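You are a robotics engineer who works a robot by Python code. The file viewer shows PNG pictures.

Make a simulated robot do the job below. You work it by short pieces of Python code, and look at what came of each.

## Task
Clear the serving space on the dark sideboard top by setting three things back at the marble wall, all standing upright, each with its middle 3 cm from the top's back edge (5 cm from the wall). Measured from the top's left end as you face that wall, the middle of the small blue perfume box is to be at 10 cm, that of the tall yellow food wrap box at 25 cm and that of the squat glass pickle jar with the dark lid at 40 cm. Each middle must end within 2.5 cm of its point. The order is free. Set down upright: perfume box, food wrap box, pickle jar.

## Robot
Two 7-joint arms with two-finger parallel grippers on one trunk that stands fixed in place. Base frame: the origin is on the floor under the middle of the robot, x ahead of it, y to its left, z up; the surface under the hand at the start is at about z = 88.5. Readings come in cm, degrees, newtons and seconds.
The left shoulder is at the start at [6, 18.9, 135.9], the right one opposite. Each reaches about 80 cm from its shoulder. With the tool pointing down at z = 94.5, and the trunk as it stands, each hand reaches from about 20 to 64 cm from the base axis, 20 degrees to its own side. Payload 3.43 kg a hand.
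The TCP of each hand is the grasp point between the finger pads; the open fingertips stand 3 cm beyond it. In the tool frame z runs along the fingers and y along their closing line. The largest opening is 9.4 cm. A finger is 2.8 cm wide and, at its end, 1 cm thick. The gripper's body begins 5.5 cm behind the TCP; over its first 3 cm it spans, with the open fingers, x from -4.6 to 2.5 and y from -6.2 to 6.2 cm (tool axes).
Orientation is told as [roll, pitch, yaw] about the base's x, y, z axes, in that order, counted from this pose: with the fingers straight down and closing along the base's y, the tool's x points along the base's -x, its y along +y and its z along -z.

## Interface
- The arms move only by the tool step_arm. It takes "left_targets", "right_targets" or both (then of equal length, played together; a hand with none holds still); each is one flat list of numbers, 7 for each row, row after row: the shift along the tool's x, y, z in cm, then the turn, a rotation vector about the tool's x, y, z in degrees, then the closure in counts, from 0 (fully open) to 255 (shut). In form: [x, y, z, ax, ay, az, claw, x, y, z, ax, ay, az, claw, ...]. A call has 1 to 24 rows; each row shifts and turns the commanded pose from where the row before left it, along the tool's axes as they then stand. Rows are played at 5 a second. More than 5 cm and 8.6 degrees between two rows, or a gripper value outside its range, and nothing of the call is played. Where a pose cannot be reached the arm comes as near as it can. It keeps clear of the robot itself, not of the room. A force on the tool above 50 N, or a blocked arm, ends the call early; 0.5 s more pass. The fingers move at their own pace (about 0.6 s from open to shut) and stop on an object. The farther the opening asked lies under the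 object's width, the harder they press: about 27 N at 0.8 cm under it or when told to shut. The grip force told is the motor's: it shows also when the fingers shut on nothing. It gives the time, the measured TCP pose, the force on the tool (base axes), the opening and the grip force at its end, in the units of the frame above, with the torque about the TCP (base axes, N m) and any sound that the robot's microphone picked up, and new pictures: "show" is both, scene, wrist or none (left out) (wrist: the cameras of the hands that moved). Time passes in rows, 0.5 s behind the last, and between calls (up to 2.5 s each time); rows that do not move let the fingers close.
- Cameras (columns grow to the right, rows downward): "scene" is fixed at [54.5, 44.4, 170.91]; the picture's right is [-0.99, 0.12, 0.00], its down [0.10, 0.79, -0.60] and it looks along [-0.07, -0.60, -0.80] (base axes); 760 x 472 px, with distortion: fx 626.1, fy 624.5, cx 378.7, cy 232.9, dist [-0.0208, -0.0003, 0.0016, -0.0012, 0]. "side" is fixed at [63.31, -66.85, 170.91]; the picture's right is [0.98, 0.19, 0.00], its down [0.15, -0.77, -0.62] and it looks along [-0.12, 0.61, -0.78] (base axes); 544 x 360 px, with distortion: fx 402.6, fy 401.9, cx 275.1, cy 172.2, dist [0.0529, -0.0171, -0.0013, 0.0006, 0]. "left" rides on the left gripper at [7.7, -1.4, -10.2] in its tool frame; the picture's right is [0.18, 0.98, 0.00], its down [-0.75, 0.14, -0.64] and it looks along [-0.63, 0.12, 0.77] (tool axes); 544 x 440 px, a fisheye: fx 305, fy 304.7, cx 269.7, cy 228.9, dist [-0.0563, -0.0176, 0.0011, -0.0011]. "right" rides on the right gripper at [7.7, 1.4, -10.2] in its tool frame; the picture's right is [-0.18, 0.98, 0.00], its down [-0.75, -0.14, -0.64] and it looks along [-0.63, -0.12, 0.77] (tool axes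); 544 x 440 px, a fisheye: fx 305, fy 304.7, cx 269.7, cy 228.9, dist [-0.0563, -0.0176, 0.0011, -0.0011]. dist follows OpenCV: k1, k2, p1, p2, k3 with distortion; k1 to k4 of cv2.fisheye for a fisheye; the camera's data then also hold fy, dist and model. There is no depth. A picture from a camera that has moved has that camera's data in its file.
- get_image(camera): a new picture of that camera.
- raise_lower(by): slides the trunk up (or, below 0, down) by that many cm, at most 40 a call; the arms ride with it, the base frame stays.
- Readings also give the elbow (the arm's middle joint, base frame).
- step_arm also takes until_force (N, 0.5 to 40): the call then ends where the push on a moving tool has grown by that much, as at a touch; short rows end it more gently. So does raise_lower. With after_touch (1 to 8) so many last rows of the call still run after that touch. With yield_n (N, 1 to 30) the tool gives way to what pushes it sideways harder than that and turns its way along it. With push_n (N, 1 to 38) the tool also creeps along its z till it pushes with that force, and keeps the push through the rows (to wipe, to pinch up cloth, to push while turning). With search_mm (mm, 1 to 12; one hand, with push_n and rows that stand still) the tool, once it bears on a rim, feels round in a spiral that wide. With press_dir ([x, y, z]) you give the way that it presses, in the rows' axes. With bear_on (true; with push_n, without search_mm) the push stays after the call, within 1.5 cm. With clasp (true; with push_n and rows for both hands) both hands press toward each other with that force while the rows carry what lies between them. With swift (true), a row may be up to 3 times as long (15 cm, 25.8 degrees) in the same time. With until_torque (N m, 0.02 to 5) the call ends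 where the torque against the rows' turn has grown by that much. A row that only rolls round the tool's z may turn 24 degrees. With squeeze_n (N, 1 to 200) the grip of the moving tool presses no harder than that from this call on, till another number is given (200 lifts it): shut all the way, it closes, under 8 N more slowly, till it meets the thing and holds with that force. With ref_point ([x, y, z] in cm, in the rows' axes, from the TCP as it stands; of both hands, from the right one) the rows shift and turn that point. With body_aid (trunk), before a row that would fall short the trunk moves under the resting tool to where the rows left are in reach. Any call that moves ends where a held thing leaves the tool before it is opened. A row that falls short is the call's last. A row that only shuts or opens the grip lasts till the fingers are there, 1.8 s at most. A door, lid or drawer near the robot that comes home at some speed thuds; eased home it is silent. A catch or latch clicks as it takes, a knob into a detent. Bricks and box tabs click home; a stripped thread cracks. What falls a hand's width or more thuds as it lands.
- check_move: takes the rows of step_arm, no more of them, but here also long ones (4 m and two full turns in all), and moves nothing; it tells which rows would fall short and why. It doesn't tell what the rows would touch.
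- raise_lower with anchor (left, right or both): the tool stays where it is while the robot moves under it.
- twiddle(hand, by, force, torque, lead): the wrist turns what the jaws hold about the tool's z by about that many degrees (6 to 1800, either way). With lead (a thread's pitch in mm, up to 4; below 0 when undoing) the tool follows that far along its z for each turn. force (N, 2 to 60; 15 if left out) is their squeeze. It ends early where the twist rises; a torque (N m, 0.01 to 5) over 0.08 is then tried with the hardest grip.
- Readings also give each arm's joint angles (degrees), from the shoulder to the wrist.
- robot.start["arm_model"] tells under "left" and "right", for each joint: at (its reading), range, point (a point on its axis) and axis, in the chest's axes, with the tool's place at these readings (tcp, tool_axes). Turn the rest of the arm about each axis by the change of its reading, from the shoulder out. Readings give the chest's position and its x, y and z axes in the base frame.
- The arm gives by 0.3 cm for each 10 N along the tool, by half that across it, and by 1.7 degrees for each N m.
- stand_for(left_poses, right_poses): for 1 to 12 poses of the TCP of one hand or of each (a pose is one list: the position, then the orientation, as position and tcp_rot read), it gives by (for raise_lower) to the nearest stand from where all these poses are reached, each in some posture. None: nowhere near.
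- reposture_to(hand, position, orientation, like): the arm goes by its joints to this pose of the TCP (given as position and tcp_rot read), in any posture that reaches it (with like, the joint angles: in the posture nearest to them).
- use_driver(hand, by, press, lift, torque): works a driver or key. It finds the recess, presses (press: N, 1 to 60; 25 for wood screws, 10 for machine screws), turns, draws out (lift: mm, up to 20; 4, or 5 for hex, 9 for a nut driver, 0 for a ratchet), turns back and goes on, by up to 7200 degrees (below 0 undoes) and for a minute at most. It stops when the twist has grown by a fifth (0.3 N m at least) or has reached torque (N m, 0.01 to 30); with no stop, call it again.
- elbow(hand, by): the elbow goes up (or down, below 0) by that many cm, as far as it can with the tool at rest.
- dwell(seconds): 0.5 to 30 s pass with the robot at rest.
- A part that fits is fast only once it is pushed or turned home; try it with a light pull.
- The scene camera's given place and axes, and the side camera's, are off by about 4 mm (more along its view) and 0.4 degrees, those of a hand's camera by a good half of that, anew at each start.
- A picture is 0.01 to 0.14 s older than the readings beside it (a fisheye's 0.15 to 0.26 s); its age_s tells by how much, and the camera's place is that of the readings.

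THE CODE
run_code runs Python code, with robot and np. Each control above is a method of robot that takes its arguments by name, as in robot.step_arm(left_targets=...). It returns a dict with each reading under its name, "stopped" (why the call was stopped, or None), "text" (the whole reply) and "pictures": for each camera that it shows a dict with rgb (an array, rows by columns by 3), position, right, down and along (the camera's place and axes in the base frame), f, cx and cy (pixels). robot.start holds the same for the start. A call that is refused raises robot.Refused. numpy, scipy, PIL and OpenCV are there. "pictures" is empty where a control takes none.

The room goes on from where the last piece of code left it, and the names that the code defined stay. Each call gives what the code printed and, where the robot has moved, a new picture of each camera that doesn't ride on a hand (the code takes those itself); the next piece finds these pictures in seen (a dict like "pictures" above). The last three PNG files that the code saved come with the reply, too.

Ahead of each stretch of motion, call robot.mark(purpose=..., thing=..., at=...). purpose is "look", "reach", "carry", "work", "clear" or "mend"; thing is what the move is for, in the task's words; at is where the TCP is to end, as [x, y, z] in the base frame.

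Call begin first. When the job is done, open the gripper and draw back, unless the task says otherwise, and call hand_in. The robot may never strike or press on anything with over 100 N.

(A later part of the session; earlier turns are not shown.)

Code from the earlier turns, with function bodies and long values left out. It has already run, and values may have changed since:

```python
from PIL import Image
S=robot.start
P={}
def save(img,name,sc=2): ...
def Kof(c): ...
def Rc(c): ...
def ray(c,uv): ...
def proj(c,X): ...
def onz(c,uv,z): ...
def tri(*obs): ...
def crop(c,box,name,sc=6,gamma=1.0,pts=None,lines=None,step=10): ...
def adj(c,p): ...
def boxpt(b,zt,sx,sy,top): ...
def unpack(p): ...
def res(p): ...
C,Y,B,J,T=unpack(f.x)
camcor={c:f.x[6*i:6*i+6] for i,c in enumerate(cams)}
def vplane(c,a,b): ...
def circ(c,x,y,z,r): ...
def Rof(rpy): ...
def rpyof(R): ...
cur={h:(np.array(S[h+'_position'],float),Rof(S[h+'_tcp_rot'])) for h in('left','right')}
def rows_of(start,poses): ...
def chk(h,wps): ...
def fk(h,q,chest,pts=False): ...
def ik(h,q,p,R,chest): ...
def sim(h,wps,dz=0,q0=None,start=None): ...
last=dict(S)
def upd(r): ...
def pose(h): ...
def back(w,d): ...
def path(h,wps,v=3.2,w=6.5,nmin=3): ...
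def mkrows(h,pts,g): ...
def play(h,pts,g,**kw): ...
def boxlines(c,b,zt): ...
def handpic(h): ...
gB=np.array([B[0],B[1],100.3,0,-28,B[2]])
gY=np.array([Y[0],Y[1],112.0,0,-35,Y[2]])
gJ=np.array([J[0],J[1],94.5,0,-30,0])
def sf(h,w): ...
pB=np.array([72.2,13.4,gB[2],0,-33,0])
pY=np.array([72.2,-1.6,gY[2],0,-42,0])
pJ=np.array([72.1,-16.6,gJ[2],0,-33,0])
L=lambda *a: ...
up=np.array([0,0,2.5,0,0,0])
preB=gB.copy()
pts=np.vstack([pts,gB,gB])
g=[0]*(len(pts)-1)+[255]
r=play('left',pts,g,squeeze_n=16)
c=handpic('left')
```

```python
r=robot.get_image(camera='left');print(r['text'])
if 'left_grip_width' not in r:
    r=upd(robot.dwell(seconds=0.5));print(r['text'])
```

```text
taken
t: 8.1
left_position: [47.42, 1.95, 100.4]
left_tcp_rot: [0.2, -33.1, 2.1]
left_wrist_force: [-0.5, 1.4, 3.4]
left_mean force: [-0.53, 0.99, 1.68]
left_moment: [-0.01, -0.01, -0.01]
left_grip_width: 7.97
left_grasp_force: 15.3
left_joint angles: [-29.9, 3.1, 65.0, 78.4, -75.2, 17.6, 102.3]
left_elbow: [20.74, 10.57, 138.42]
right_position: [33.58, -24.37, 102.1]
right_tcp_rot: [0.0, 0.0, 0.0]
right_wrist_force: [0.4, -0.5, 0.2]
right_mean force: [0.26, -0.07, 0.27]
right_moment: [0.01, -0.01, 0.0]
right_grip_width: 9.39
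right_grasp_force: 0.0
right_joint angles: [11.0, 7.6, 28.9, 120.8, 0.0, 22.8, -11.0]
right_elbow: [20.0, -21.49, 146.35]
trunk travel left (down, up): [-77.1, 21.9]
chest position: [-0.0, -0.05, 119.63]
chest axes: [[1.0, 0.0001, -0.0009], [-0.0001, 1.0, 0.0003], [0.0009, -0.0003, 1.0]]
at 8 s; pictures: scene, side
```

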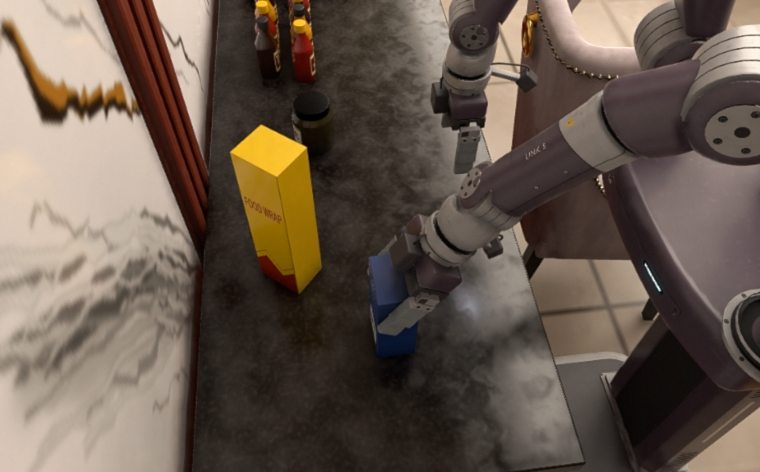

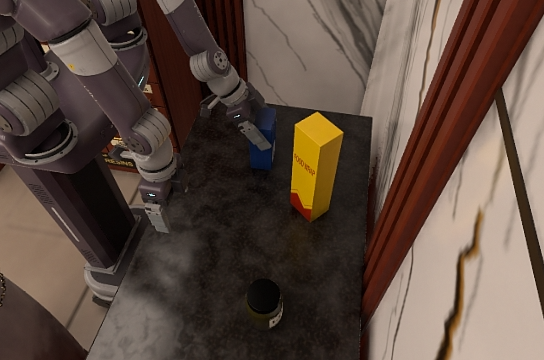

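```python
c=handpic('left');cB0=c
def toolpts(h,X): return cur[h][0]+np.array(X,float)@cur[h][1].T
def padlines(c,h,w):
    return [proj(c,toolpts(h,[[1.4,s*w/2,-5.5],[1.4,s*w/2,-2],[1.4,s*w/2,3],[-1.4,s*w/2,3],[-1.4,s*w/2,-2],[-1.4,s*w/2,-5.5]])) for s in(-1,1)]
crop(c,(70,120,450,310),'a.png',4,0.5,step=20)
s=adj(seen['scene'],camcor['scene']);d=adj(seen['side'],camcor['side'])
crop(s,(350,220,470,370),'b.png',7,0.6,lines=padlines(s,'left',7.97))
x=C['left'];p0_=np.array(S['left_position']);R0_=Rof(S['left_tcp_rot'])
crop(x,(50,120,470,310),'c.png',3,0.6,step=20,lines=[proj(x,p0_+np.array([[1.4,s*4.69,-5.5],[1.4,s*4.69,-2],[1.4,s*4.69,3],[-1.4,s*4.69,3],[-1.4,s*4.69,-2],[-1.4,s*4.69,-5.5]])@R0_.T) for s in(-1,1)])
```

```text
at 8 s; pictures: a.png, b.png, c.png
```

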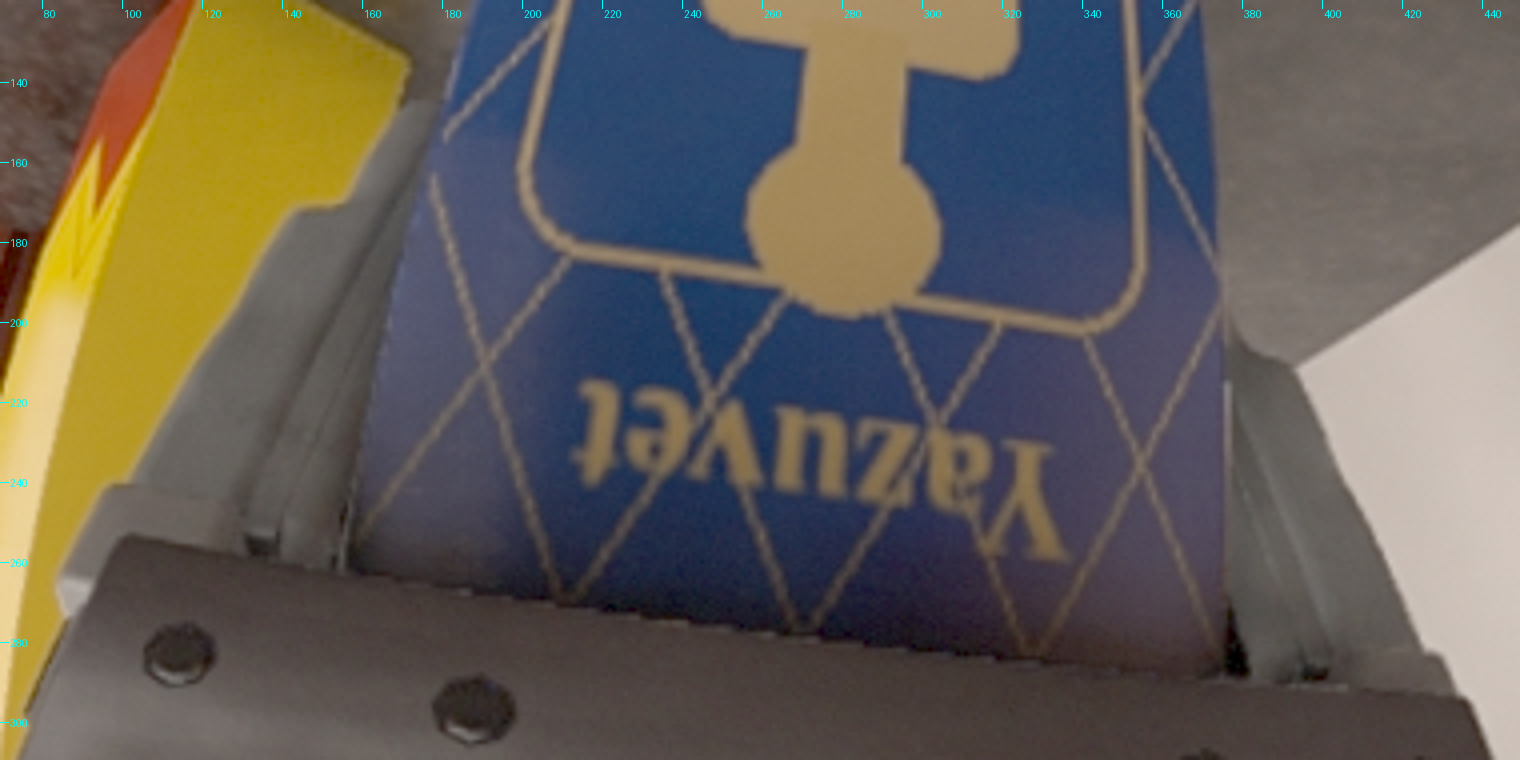

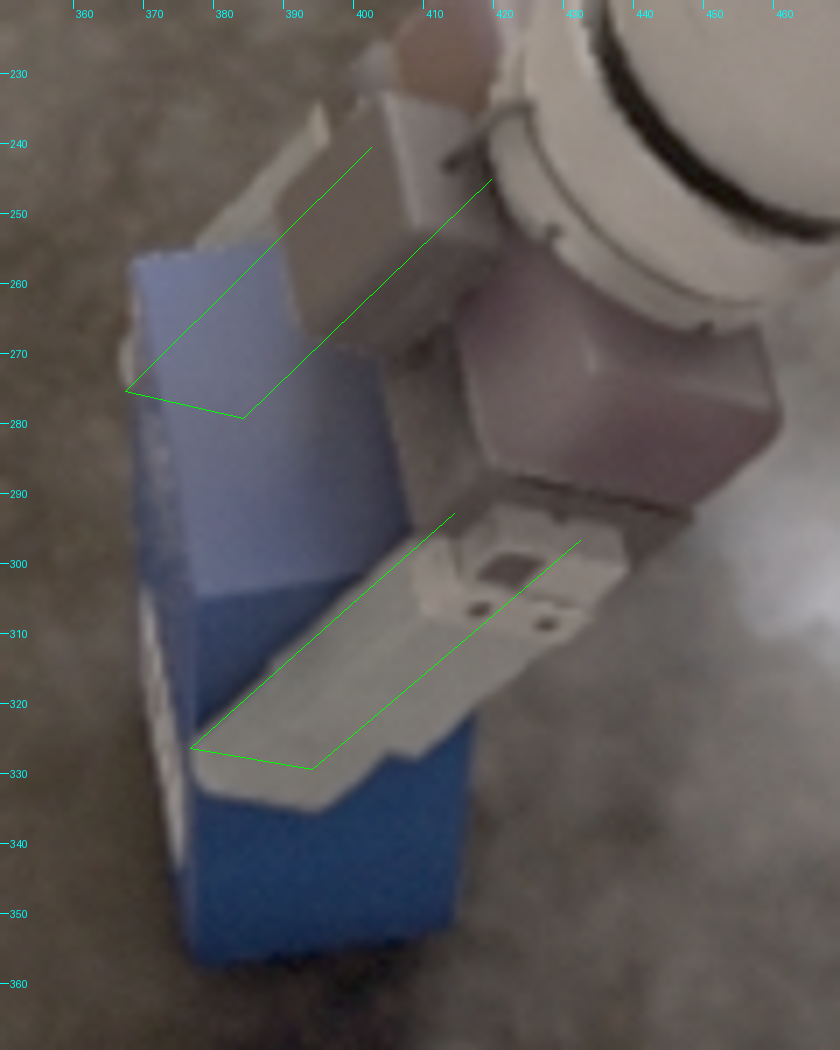

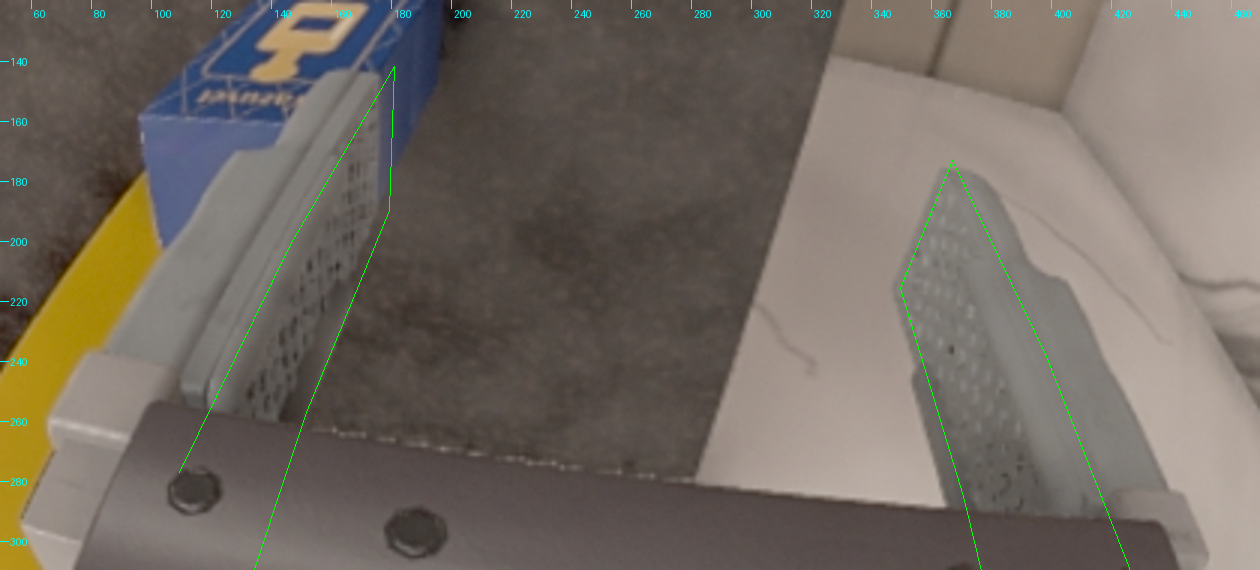

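```python
robot.mark(purpose='carry',thing='small blue perfume box',at=[float(v) for v in pB[:3]])
hold=pose('left');holdpose=cur['left']
pts=np.array([hold+[0,0,z,0,0,0] for z in(0.15,0.4,0.7)])
r=play('left',pts,255)
c=handpic('left')
Image.fromarray(np.hstack([cB0['rgb'],c['rgb']])).resize((1632,660),Image.LANCZOS).save('a.png')
```

```text
3 rows; stopped: None
t: 9.2
left_position: [47.39, 1.97, 101.0]
left_tcp_rot: [0.1, -33.1, 2.1]
left_wrist_force: [0.1, -0.3, -2.8]
left_moment: [0.03, 0.01, 0.0]
left_grip_width: 7.95
left_grasp_force: 15.8
left_joint angles: [-30.0, 2.9, 63.6, 79.7, -74.0, 17.8, 101.1]
left_elbow: [20.09, 10.49, 138.65]
left joints allow a turn about the tool's z of: [320.0, -100.0]
trunk travel left (down, up): [-77.1, 21.9]
chest position: [0.23, -0.04, 119.72]
at 9 s; pictures: scene, side, a.png
```

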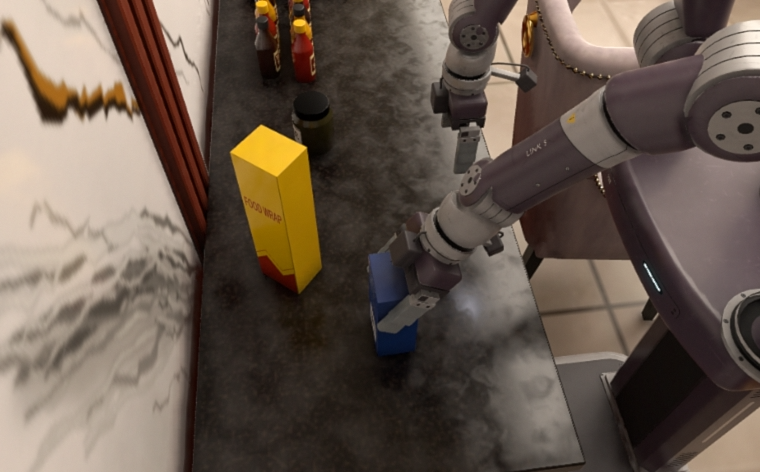

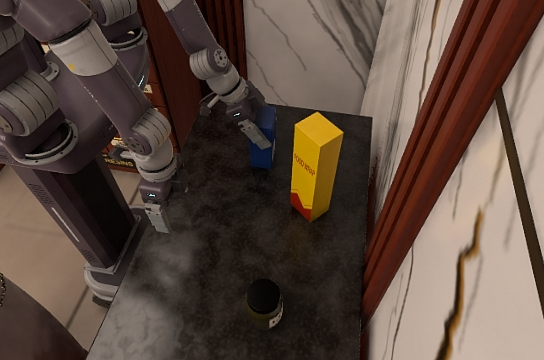

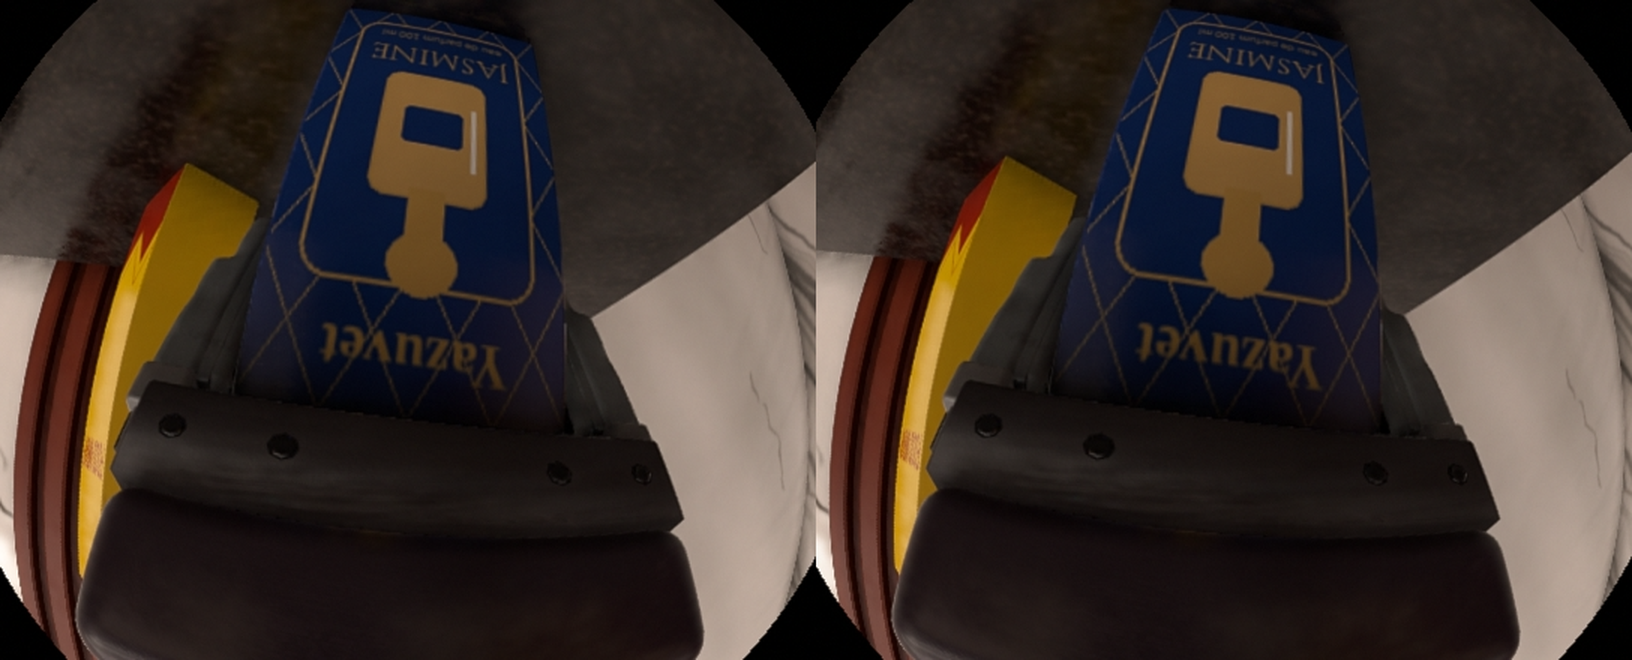

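```python
pB=np.array([72.15,13.5,100.4,0.1,-33.1,0])
pts=path('left',[[49.5,3.2,103.4,0.1,-33.1,1.9],[69.5,12.6,103.4,0.1,-33.1,0.1],pB+[0,0,1,0,0,0]],v=3.0)
r=play('left',pts,255)
c=handpic('left')
def held(b,g0,h):
    p=cur[h][0];dy=rpyof(cur[h][1])[2]-g0[5];t=np.radians(dy)
    o=np.array(b[:2])-g0[:2];o=np.array([[np.cos(t),-np.sin(t)],[np.sin(t),np.cos(t)]])@o
    return np.r_[p[:2]+o,b[2]+dy,b[3:]],T[3]+p[2]-g0[2]
def tablines(c): return [proj(c,np.linspace([T[1],-45,T[3]],[T[1],T[2],T[3]],60)),proj(c,np.linspace([45,T[2],T[3]],[T[1],T[2],T[3]],40))]
b,z=held(B,hold,'left');print(b,z)
crop(c,(0,0,544,440),'a.png',2,0.7,lines=boxlines(c,b,z)+tablines(c),step=40)
```

```text
13 rows; stopped: None
t: 13.0
left_position: [72.04, 13.36, 101.39]
left_tcp_rot: [0.1, -33.0, 0.0]
left_wrist_force: [0.8, -0.5, -3.0]
left_moment: [0.02, 0.01, 0.0]
left_grip_width: 7.95
left_grasp_force: 15.4
left_joint angles: [-5.7, 65.9, -3.0, 59.3, -7.6, 25.0, 11.6]
left_elbow: [35.84, 16.24, 130.24]
left joints allow a turn about the tool's z of: [180.0, -160.0]
trunk travel left (down, up): [-77.1, 21.9]
chest position: [0.32, -0.12, 119.67]
[72.01 13.4  -0.15  5.45  7.48 15.01] 89.40918105328635
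at 13 s; pictures: scene, side, a.png
```

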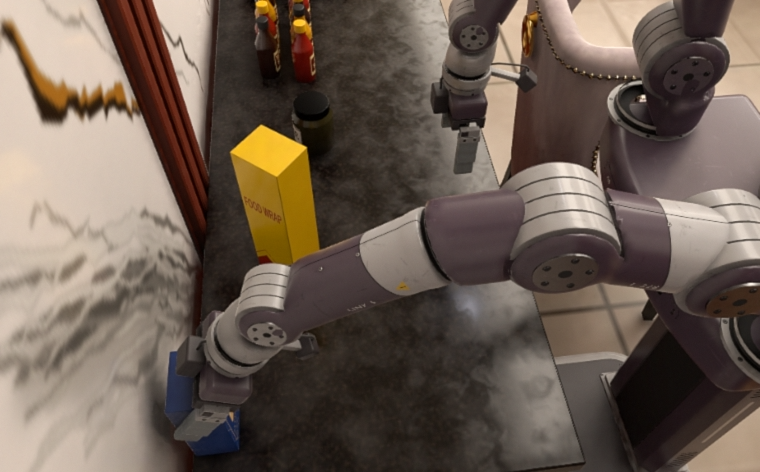

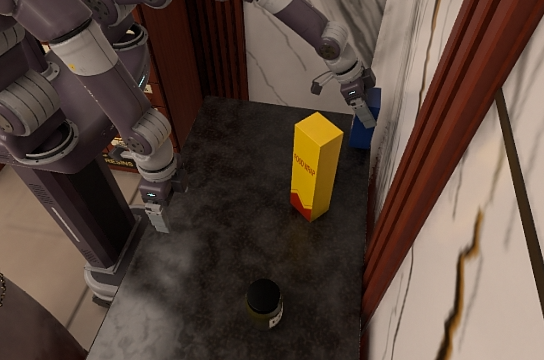

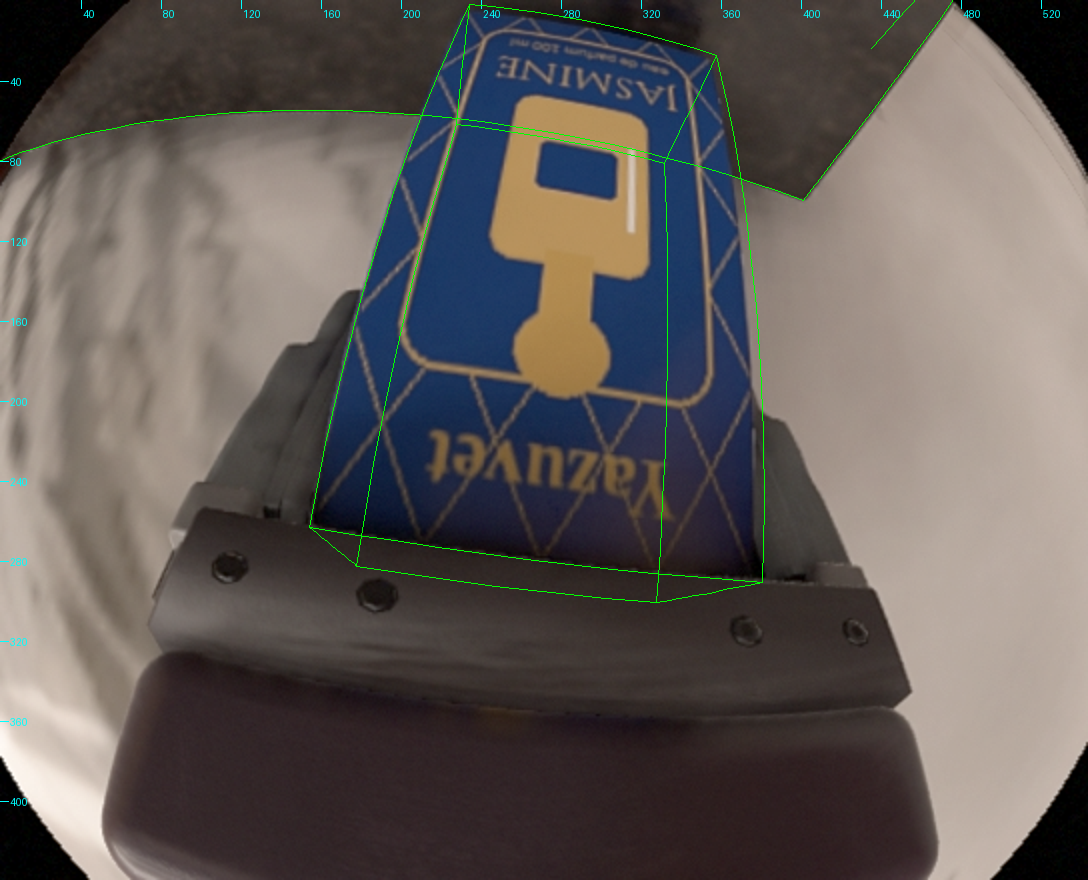

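```python
a=pose('left')
pts=np.array([a+[0.1*min(1,-z/0.6),0,z,0,0,0] for z in(-0.3,-0.6,-0.8,-0.95,-1.1,-1.2,-1.3)])
r=play('left',pts,255,until_force=3.5)
```

```text
7 rows; stopped: stopped in row 7 (left hand): the force on the tool changed by as much as was asked; the commanded pose now lies on the row's line, as far along as the tool got
t: 15.1
left_position: [72.14, 13.43, 100.49]
left_tcp_rot: [0.1, -33.0, 0.0]
left_wrist_force: [0.6, 0.6, -2.7]
left_moment: [-0.03, -0.06, 0.02]
left_grip_width: 7.95
left_grasp_force: 15.7
left_joint angles: [-5.7, 67.0, -2.6, 58.7, -7.9, 24.0, 12.0]
left_elbow: [36.15, 15.84, 129.74]
left joints allow a turn about the tool's z of: [180.0, -160.0]
trunk travel left (down, up): [-77.0, 22.0]
chest position: [0.31, -0.12, 119.67]
stopped in row 7 (left hand): the force on the tool changed by as much as was asked; the commanded pose now lies on the row's line, as far along as the tool got
at 15 s; pictures: scene, side
```

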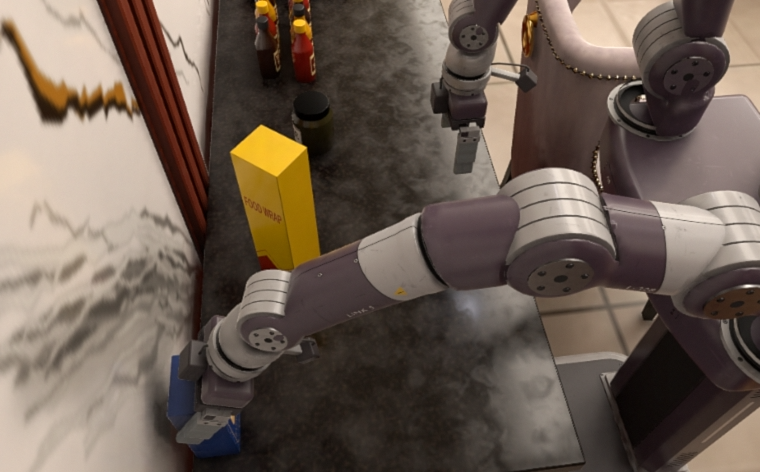

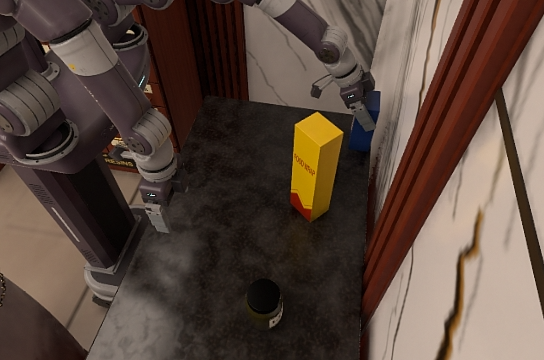

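```python
restL=np.array([50,19,111,0,-28,0.])
robot.mark(purpose='clear',thing='small blue perfume box',at=[float(v) for v in restL[:3]])
a=pose('left')+[0,0,-0.1,0,0,0]
r=play('left',np.array([a,a]),[255,0])
assert r['left_grip_width']>9.2
a=pose('left')
pts=path('left',[a+[-7,0,6,0,0,0],restL],v=3.4)
r=play('left',pts,0)
```

```text
2 rows; stopped: None
t: 15.7
left_position: [72.26, 13.42, 100.4]
left_tcp_rot: [0.1, -33.0, 0.0]
left_wrist_force: [0.8, 0.1, -1.0]
left_moment: [-0.01, 0.02, 0.04]
left_grip_width: 9.35
left_grasp_force: 0.1
left_joint angles: [-5.7, 67.3, -2.6, 58.3, -7.9, 24.2, 12.0]
left_elbow: [36.52, 15.9, 129.62]
left joints allow a turn about the tool's z of: [180.0, -160.0]
trunk travel left (down, up): [-77.0, 22.0]
chest position: [0.28, -0.12, 119.67]
11 rows; stopped: None
t: 18.4
left_position: [49.92, 18.93, 110.99]
left_tcp_rot: [0.2, -28.3, 0.0]
left_wrist_force: [0.4, 0.2, 0.3]
left_moment: [-0.02, 0.0, 0.02]
left_grip_width: 9.35
left_grasp_force: 0.0
left_joint angles: [0.1, 16.2, 8.8, 115.9, -0.4, 10.6, 0.1]
left_elbow: [20.39, 18.94, 147.91]
left joints allow a turn about the tool's z of: [170.0, -170.0]
trunk travel left (down, up): [-77.0, 22.0]
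chest position: [0.14, 0.03, 119.82]
at 18 s; pictures: scene, side
```

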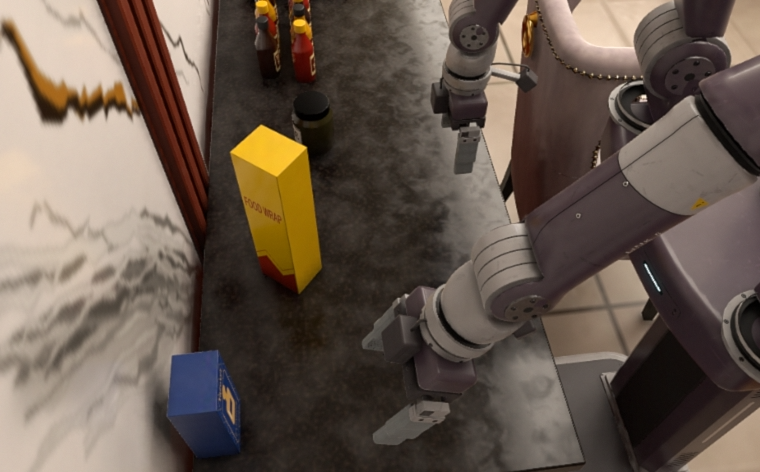

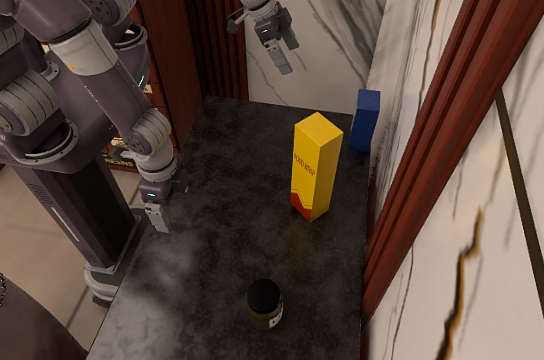

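```python
gY=np.array([Y[0],Y[1],112.3,0,-42,Y[2]])
robot.mark(purpose='reach',thing='tall yellow food wrap box',at=[float(v) for v in gY[:3]])
u=np.array([np.cos(np.radians(Y[2])),np.sin(np.radians(Y[2])),0,0,0,0])
preY=gY-8.3*u+[0,0,0.6,0,0,0]
pts=path('right',[[49,-21.5,111,0,-32,37],preY],v=3.4,w=7.2)
r=play('right',pts,0)
c=handpic('right')
crop(c,(0,0,544,440),'a.png',2,0.7,lines=boxlines(c,Y,T[3]),step=40)
```

```text
12 rows; stopped: None
t: 21.7
right_position: [55.82, -17.21, 112.86]
right_tcp_rot: [0.2, -41.9, 49.3]
right_wrist_force: [-0.9, 0.4, 1.4]
right_moment: [0.01, 0.0, -0.02]
right_grip_width: 9.39
right_grasp_force: 0.0
right_joint angles: [12.2, 15.1, 34.9, 79.2, 57.4, 44.1, -102.1]
right_elbow: [24.19, -22.65, 142.52]
right joints allow a turn about the tool's z of: [280.0, -80.0]
trunk travel left (down, up): [-77.0, 22.0]
chest position: [0.19, 0.02, 119.82]
at 22 s; pictures: scene, side, a.png
```

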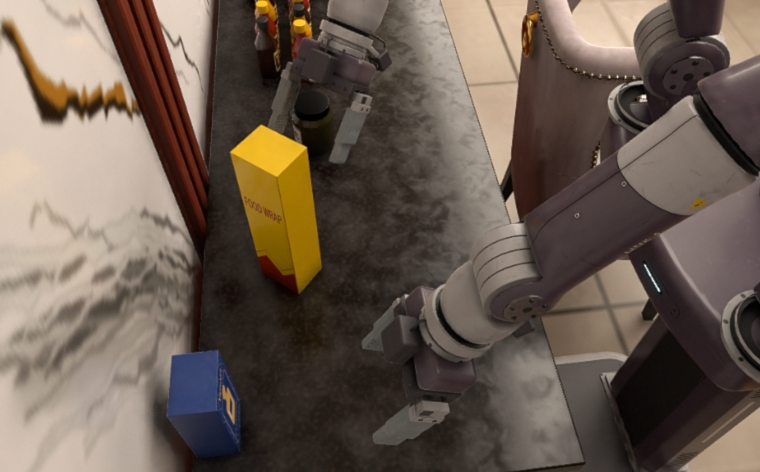

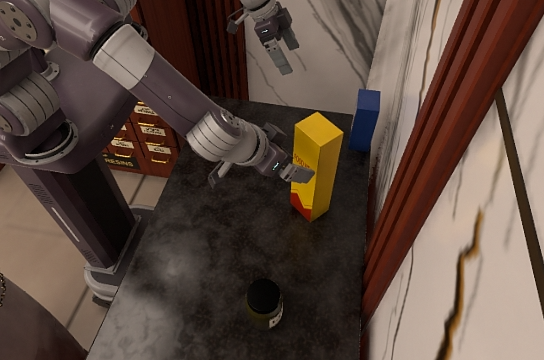

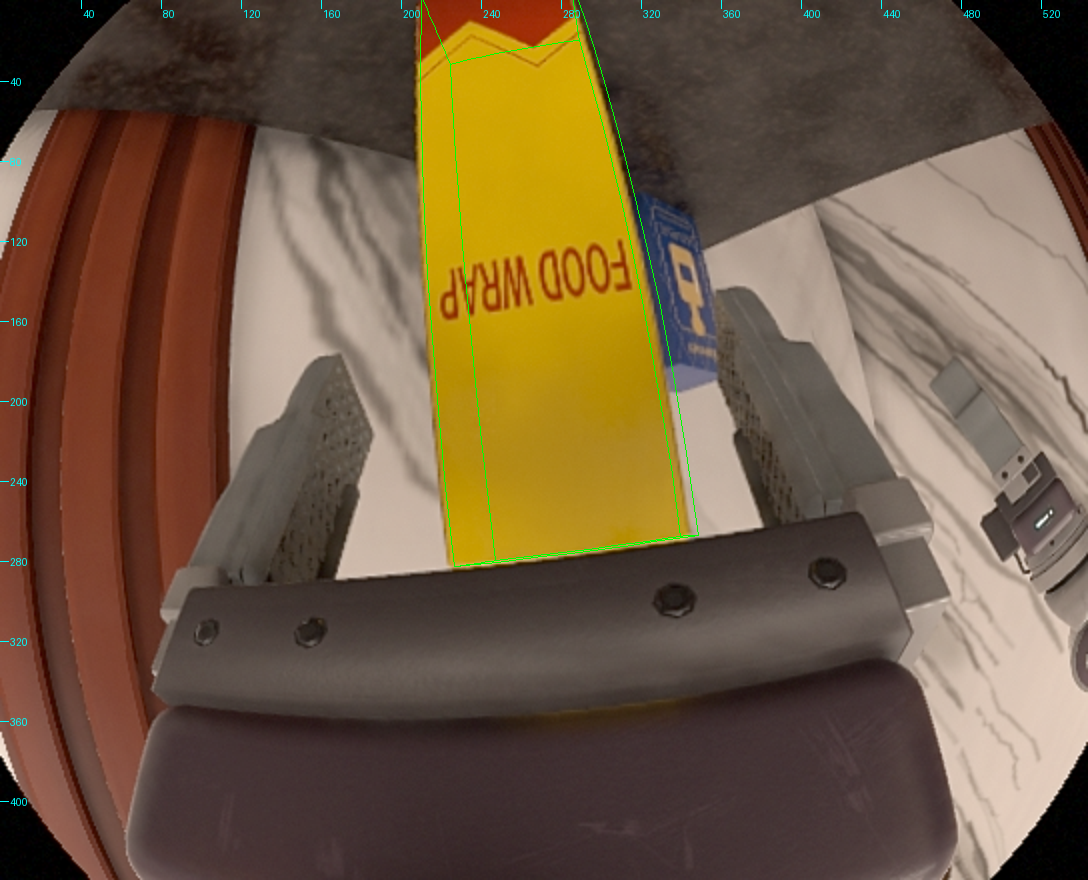

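```python
Y[:2]+=[0.1,-0.09];gY[:2]=Y[:2];gY[2]=112.5
pts=path('right',[gY],v=2.2)
pts=np.vstack([pts,gY,gY,gY,gY]);g=[0]*(len(pts)-3)+[255]*3
r=play('right',pts,g,squeeze_n=16)
c=handpic('right');cY0=c
crop(c,(0,0,544,440),'a.png',2,0.7,lines=boxlines(c,Y,T[3]),step=40)
```

```text
11 rows; stopped: None
t: 24.6
right_position: [61.71, -11.3, 112.56]
right_tcp_rot: [-0.1, -41.8, 49.4]
right_wrist_force: [-1.4, 0.9, -0.8]
right_mean force: [-0.04, 0.13, 0.12]
right_moment: [-0.03, -0.01, 0.06]
right_grip_width: 7.88
right_grasp_force: 14.9
right_joint angles: [3.3, 26.8, 28.6, 68.4, 53.5, 41.2, -89.7]
right_elbow: [28.3, -20.13, 140.03]
right joints allow a turn about the tool's z of: [260.0, -90.0]
trunk travel left (down, up): [-77.0, 22.0]
chest position: [0.18, 0.04, 119.72]
at 25 s; pictures: scene, side, a.png
```

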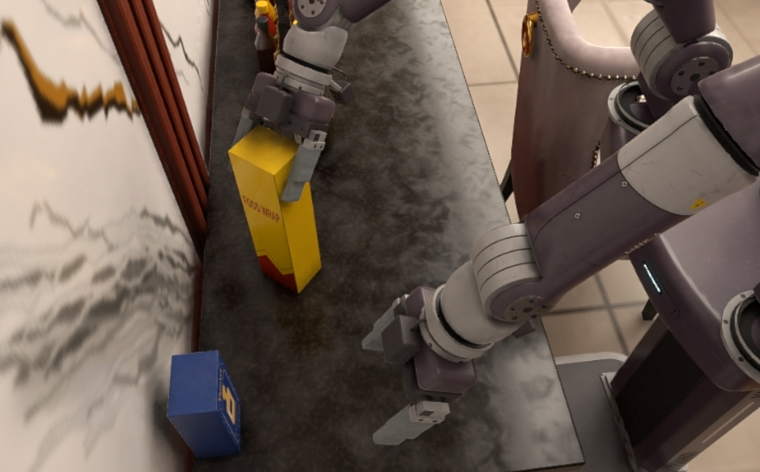

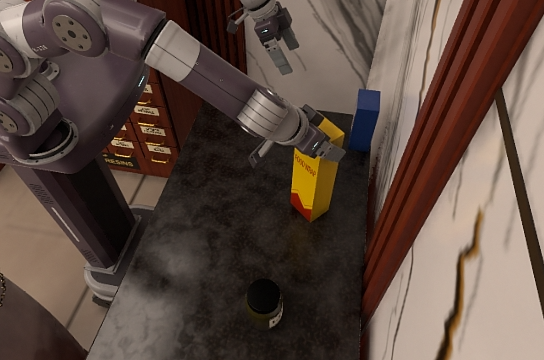

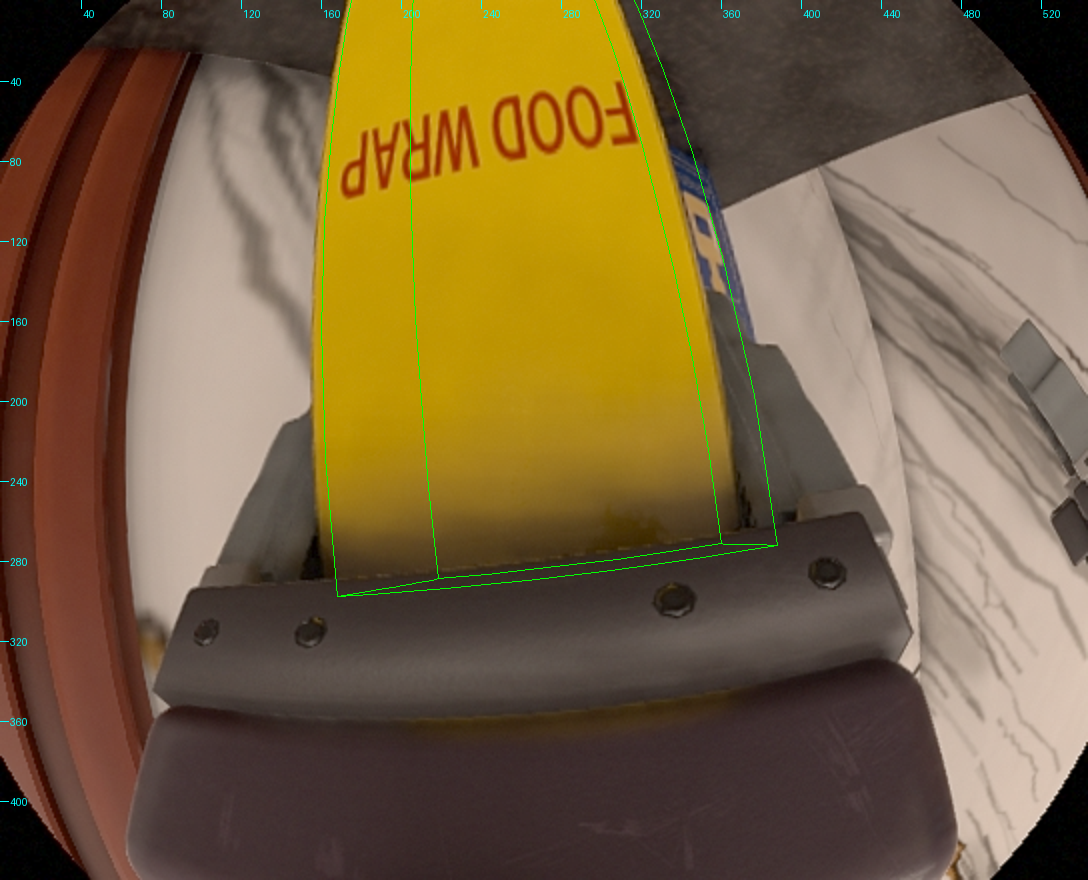

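```python
holdY=pose('right')
pY=np.array([72.15,-1.6,holdY[2],0.3,holdY[4],0])
robot.mark(purpose='carry',thing='tall yellow food wrap box',at=[float(v) for v in pY[:3]])
pts=path('right',[holdY+[0.2,0.4,2.2,0,0,-1.5],[69,-2.6,holdY[2]+2.5,0.3,holdY[4],6],pY+[0,0,1,0,0,0]],v=2.2,w=6)
r=play('right',pts,255)
c=handpic('right')
b,z=held(Y,holdY,'right');print(b,z)
Image.fromarray(np.hstack([cY0['rgb'],c['rgb']])).save('a.png')
s=adj(robot.get_image(camera='scene')['pictures']['scene'],camcor['scene']);d=adj(robot.get_image(camera='side')['pictures']['side'],camcor['side'])
crop(s,(100,140,300,400),'b.png',4,0.7,lines=boxlines(s,b,z),step=20)
crop(d,(310,70,430,220),'c.png',6,0.7,lines=boxlines(d,b,z),step=20)
```

```text
13 rows; stopped: None
t: 28.3
right_position: [72.21, -1.68, 113.52]
right_tcp_rot: [0.7, -42.2, -0.3]
right_wrist_force: [0.3, -0.4, -2.8]
right_moment: [0.01, 0.05, 0.03]
right_grip_width: 7.87
right_grasp_force: 15.0
right_joint angles: [-18.1, 53.8, 4.4, 51.0, -22.7, 31.8, 33.4]
right_elbow: [33.04, -9.97, 134.32]
right joints allow a turn about the tool's z of: [140.0, -200.0]
trunk travel left (down, up): [-77.0, 22.0]
chest position: [0.32, 0.02, 119.67]
[72.25 -1.47 -0.36  5.92  7.42 26.95] 89.37918105328635
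at 28 s; pictures: scene, side, a.png, b.png, c.png
```

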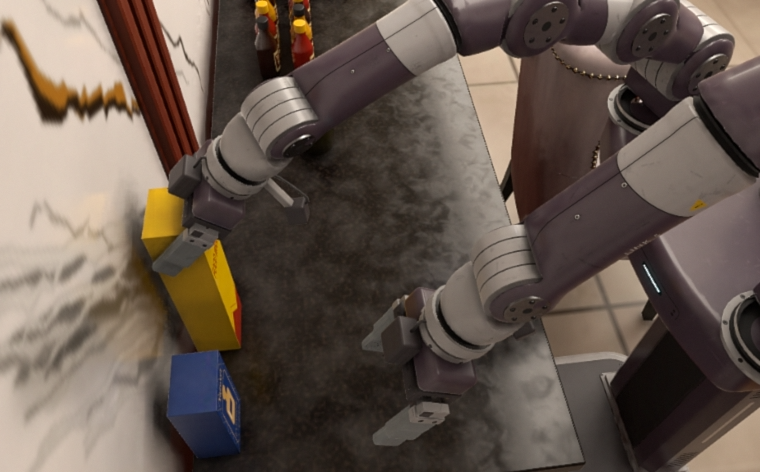

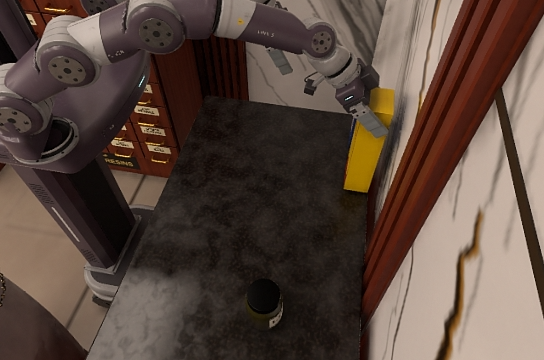

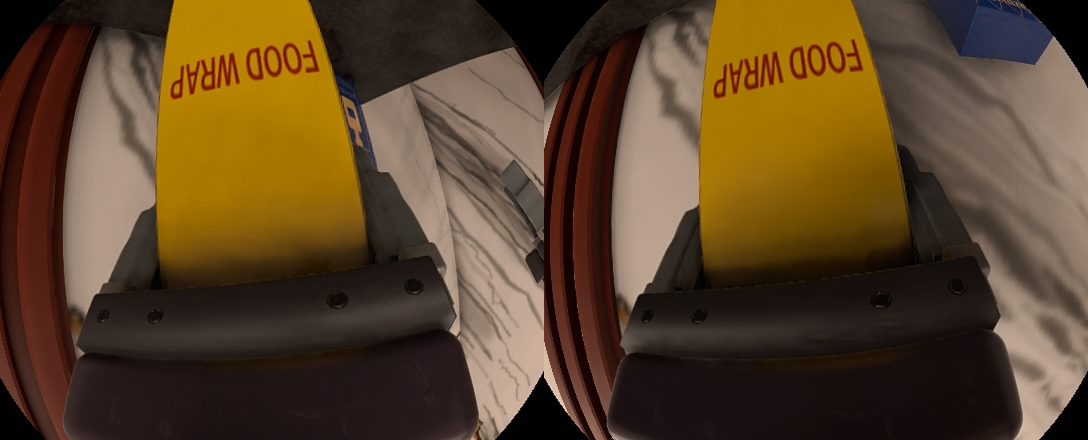

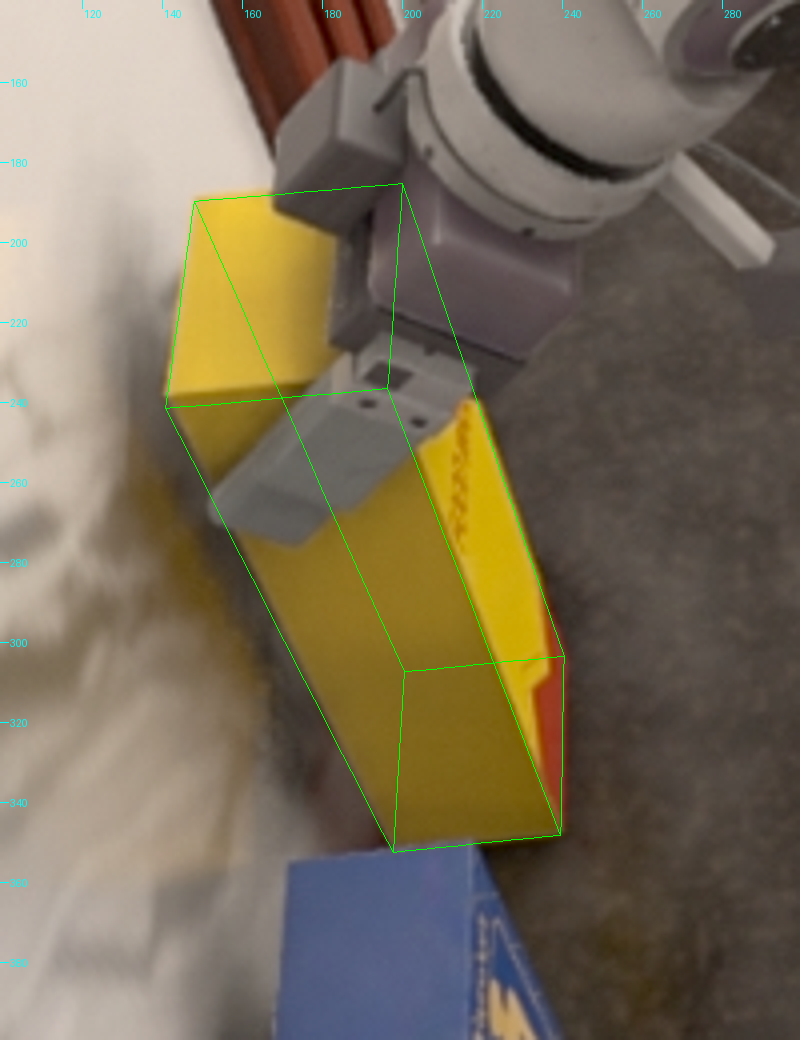

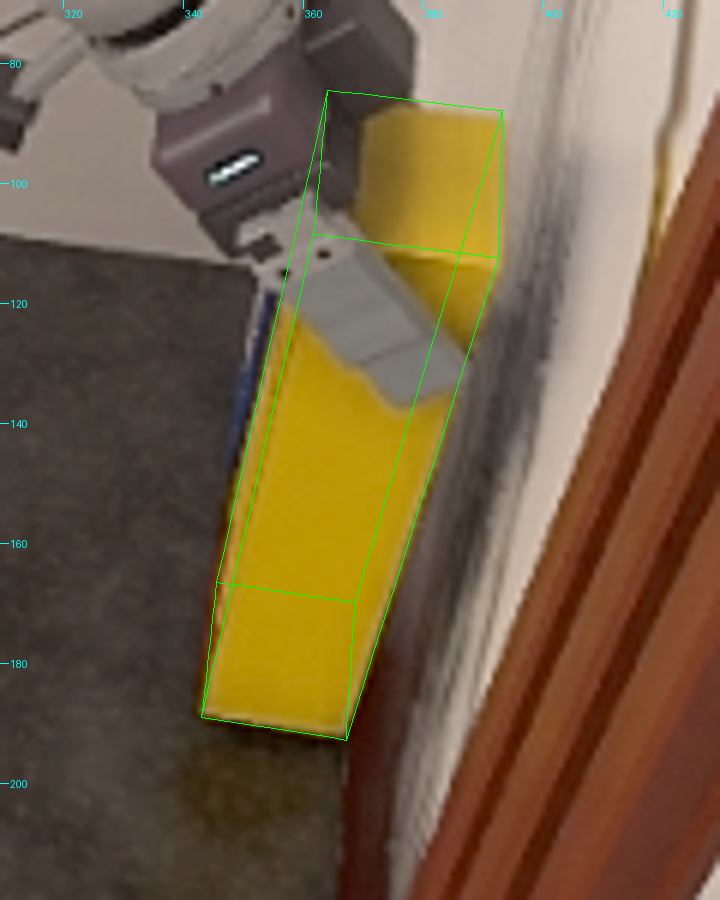

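```python
a=pose('right')
pts=np.array([a+np.array([-0.12,0.08,0,-0.5,0.1,0.3])*min(1,-z/0.6)+[0,0,z,0,0,0] for z in(-0.3,-0.6,-0.8,-0.95,-1.05,-1.15)])
r=play('right',pts,255,until_force=5)
```

```text
6 rows; stopped: None
t: 29.8
right_position: [72.02, -1.51, 112.5]
right_tcp_rot: [-0.3, -42.0, 0.2]
right_wrist_force: [-1.5, -0.1, 1.4]
right_moment: [-0.03, 0.11, -0.01]
right_grip_width: 7.87
right_grasp_force: 14.7
right_joint angles: [-18.5, 54.1, 5.2, 51.2, -24.4, 31.3, 35.1]
right_elbow: [32.86, -9.93, 133.92]
right joints allow a turn about the tool's z of: [140.0, -200.0]
trunk travel left (down, up): [-77.0, 22.0]
chest position: [0.28, 0.03, 119.68]
at 30 s; pictures: scene, side
```

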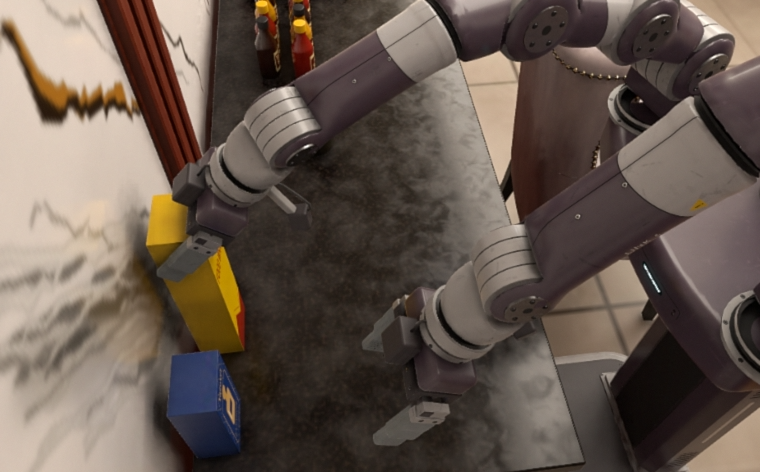

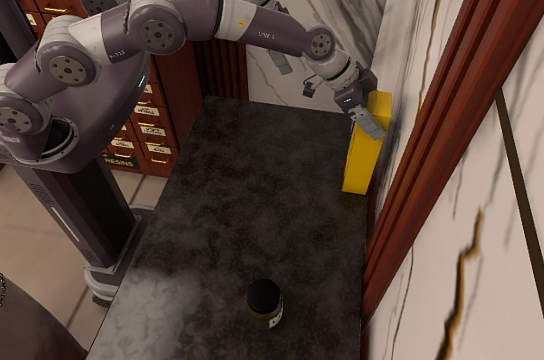

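```python
a=pose('right')
outY=a+[-9.5,0,1.2,0,4,0]
gJ=np.array([J[0],J[1],94.6,0,-30,0]);pJ=np.array([72.0,-16.6,94.6,0,-30,0])
preJ=back(gJ,8.5)
wp=[outY,[57,-19,110,0,-28,0],preJ,gJ,gJ+[1,1,3,0,0,0],pJ+[-2,-1,3,0,0,0],pJ,back(pJ,9)]
t=chk('right',wp)['text'];print(t)
sim('right',wp,-16,q0=last['right_joint angles'])
robot.mark(purpose='clear',thing='tall yellow food wrap box',at=[float(v) for v in outY[:3]])
r=play('right',np.array([a]),0)
assert r['right_grip_width']>9.2
r=play('right',path('right',[outY],v=2.8),0)
```

```text
every row is in reach
    [ 62.52  -1.51 113.7   -0.3  -38.     0.2 ] [-22.  32.  16.  74. -33.  25.  47.] min|j6| 25 err 0.000
    [ 57. -19. 110.   0. -28.   0.] [ 0. 24. 16. 93.  0. 18. -0.] min|j6| 18 err 0.000
    [ 51.83 -38.72 101.96   0.   -30.     0.  ] [ 29.  20.  45.  77.  51.  18. -75.] min|j6| 13 err 0.000
    [ 56.08 -38.72  94.6    0.   -30.     0.  ] [ 26.  36.  45.  63.  55.  16. -77.] min|j6| 16 err 0.000
    [ 57.08 -37.72  97.6    0.   -30.     0.  ] [ 25.  35.  38.  69.  48.  16. -69.] min|j6| 16 err 0.000
    [ 70.  -17.6  97.6   0.  -30.    0. ] [-1. 65.  4. 60. -2. 22.  3.] min|j6| 12 err 0.000
    [ 72.  -16.6  94.6   0.  -30.    0. ] [-2. 75.  0. 50. -3. 25.  5.] min|j6| 22 err 0.000
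    [ 67.5  -16.6  102.39   0.   -30.     0.  ] [-3. 53.  5. 70. -4. 21.  6.] min|j6| 21 err 0.000
1 rows; stopped: None
t: 30.4
right_position: [72.01, -1.46, 112.39]
right_tcp_rot: [-0.4, -42.0, 0.2]
right_wrist_force: [0.0, 0.6, -0.8]
right_mean force: [-0.03, 0.32, 0.45]
right_moment: [0.01, -0.01, 0.0]
right_grip_width: 9.38
right_grasp_force: 0.0
right_joint angles: [-18.5, 54.2, 5.2, 51.1, -24.5, 31.2, 35.1]
right_elbow: [32.93, -9.85, 134.24]
right joints allow a turn about the tool's z of: [140.0, -200.0]
trunk travel left (down, up): [-77.0, 22.0]
chest position: [0.3, 0.02, 119.67]
6 rows; stopped: None
t: 32.0
right_position: [62.59, -1.61, 113.74]
right_tcp_rot: [0.2, -38.0, 0.0]
right_wrist_force: [-0.2, -0.2, 0.3]
right_moment: [0.0, -0.04, 0.0]
right_grip_width: 9.38
right_grasp_force: 0.0
right_joint angles: [-21.4, 31.0, 16.3, 75.0, -32.0, 24.8, 46.7]
right_elbow: [26.71, -10.78, 141.59]
right joints allow a turn about the tool's z of: [130.0, -220.0]
trunk travel left (down, up): [-77.0, 22.0]
chest position: [0.18, 0.03, 119.78]
at 32 s; pictures: scene, side
```

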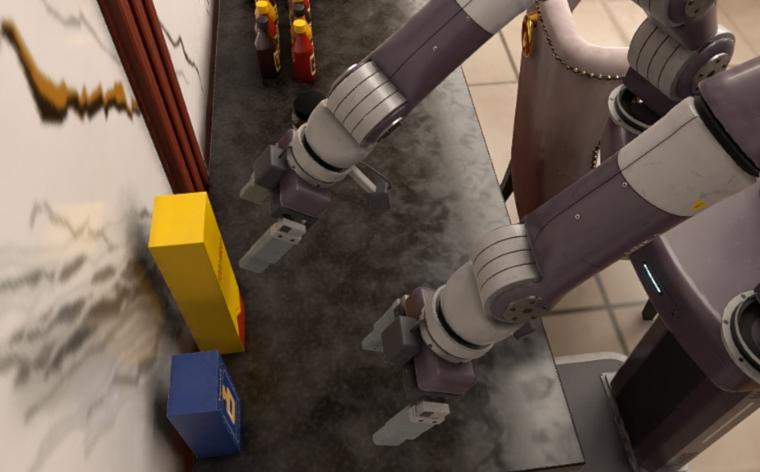

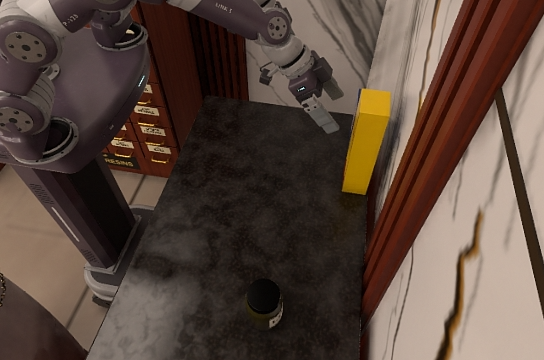

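```python
robot.mark(purpose='reach',thing='squat glass pickle jar',at=[float(v) for v in gJ[:3]])
preJ=back(gJ,9.3)
r=play('right',path('right',[[57,-19,109.5,0,-29.9,0],preJ],v=3.6),0)
c=handpic('right')
def jarlines(c,x,y,z0): return [circ(c,x,y,z0+z,r) for z,r in ((9.72,3.08),(8.3,3.08),(7.1,3.6),(0,3.6))]
crop(c,(100,60,440,320),'a.png',4,0.5,lines=jarlines(c,J[0],J[1],T[3]),step=20)
```

```text
14 rows; stopped: None
t: 35.6
right_position: [51.41, -38.65, 102.84]
right_tcp_rot: [0.0, -29.7, 0.0]
right_wrist_force: [0.9, 0.5, -0.3]
right_moment: [-0.03, -0.01, 0.01]
right_grip_width: 9.38
right_grasp_force: 0.0
right_joint angles: [29.3, 16.7, 45.5, 78.2, 47.6, 19.2, -72.1]
right_elbow: [23.7, -28.82, 139.4]
right joints allow a turn about the tool's z of: [270.0, -120.0]
trunk travel left (down, up): [-77.0, 22.0]
chest position: [0.15, -0.04, 119.64]
at 36 s; pictures: scene, side, a.png
```

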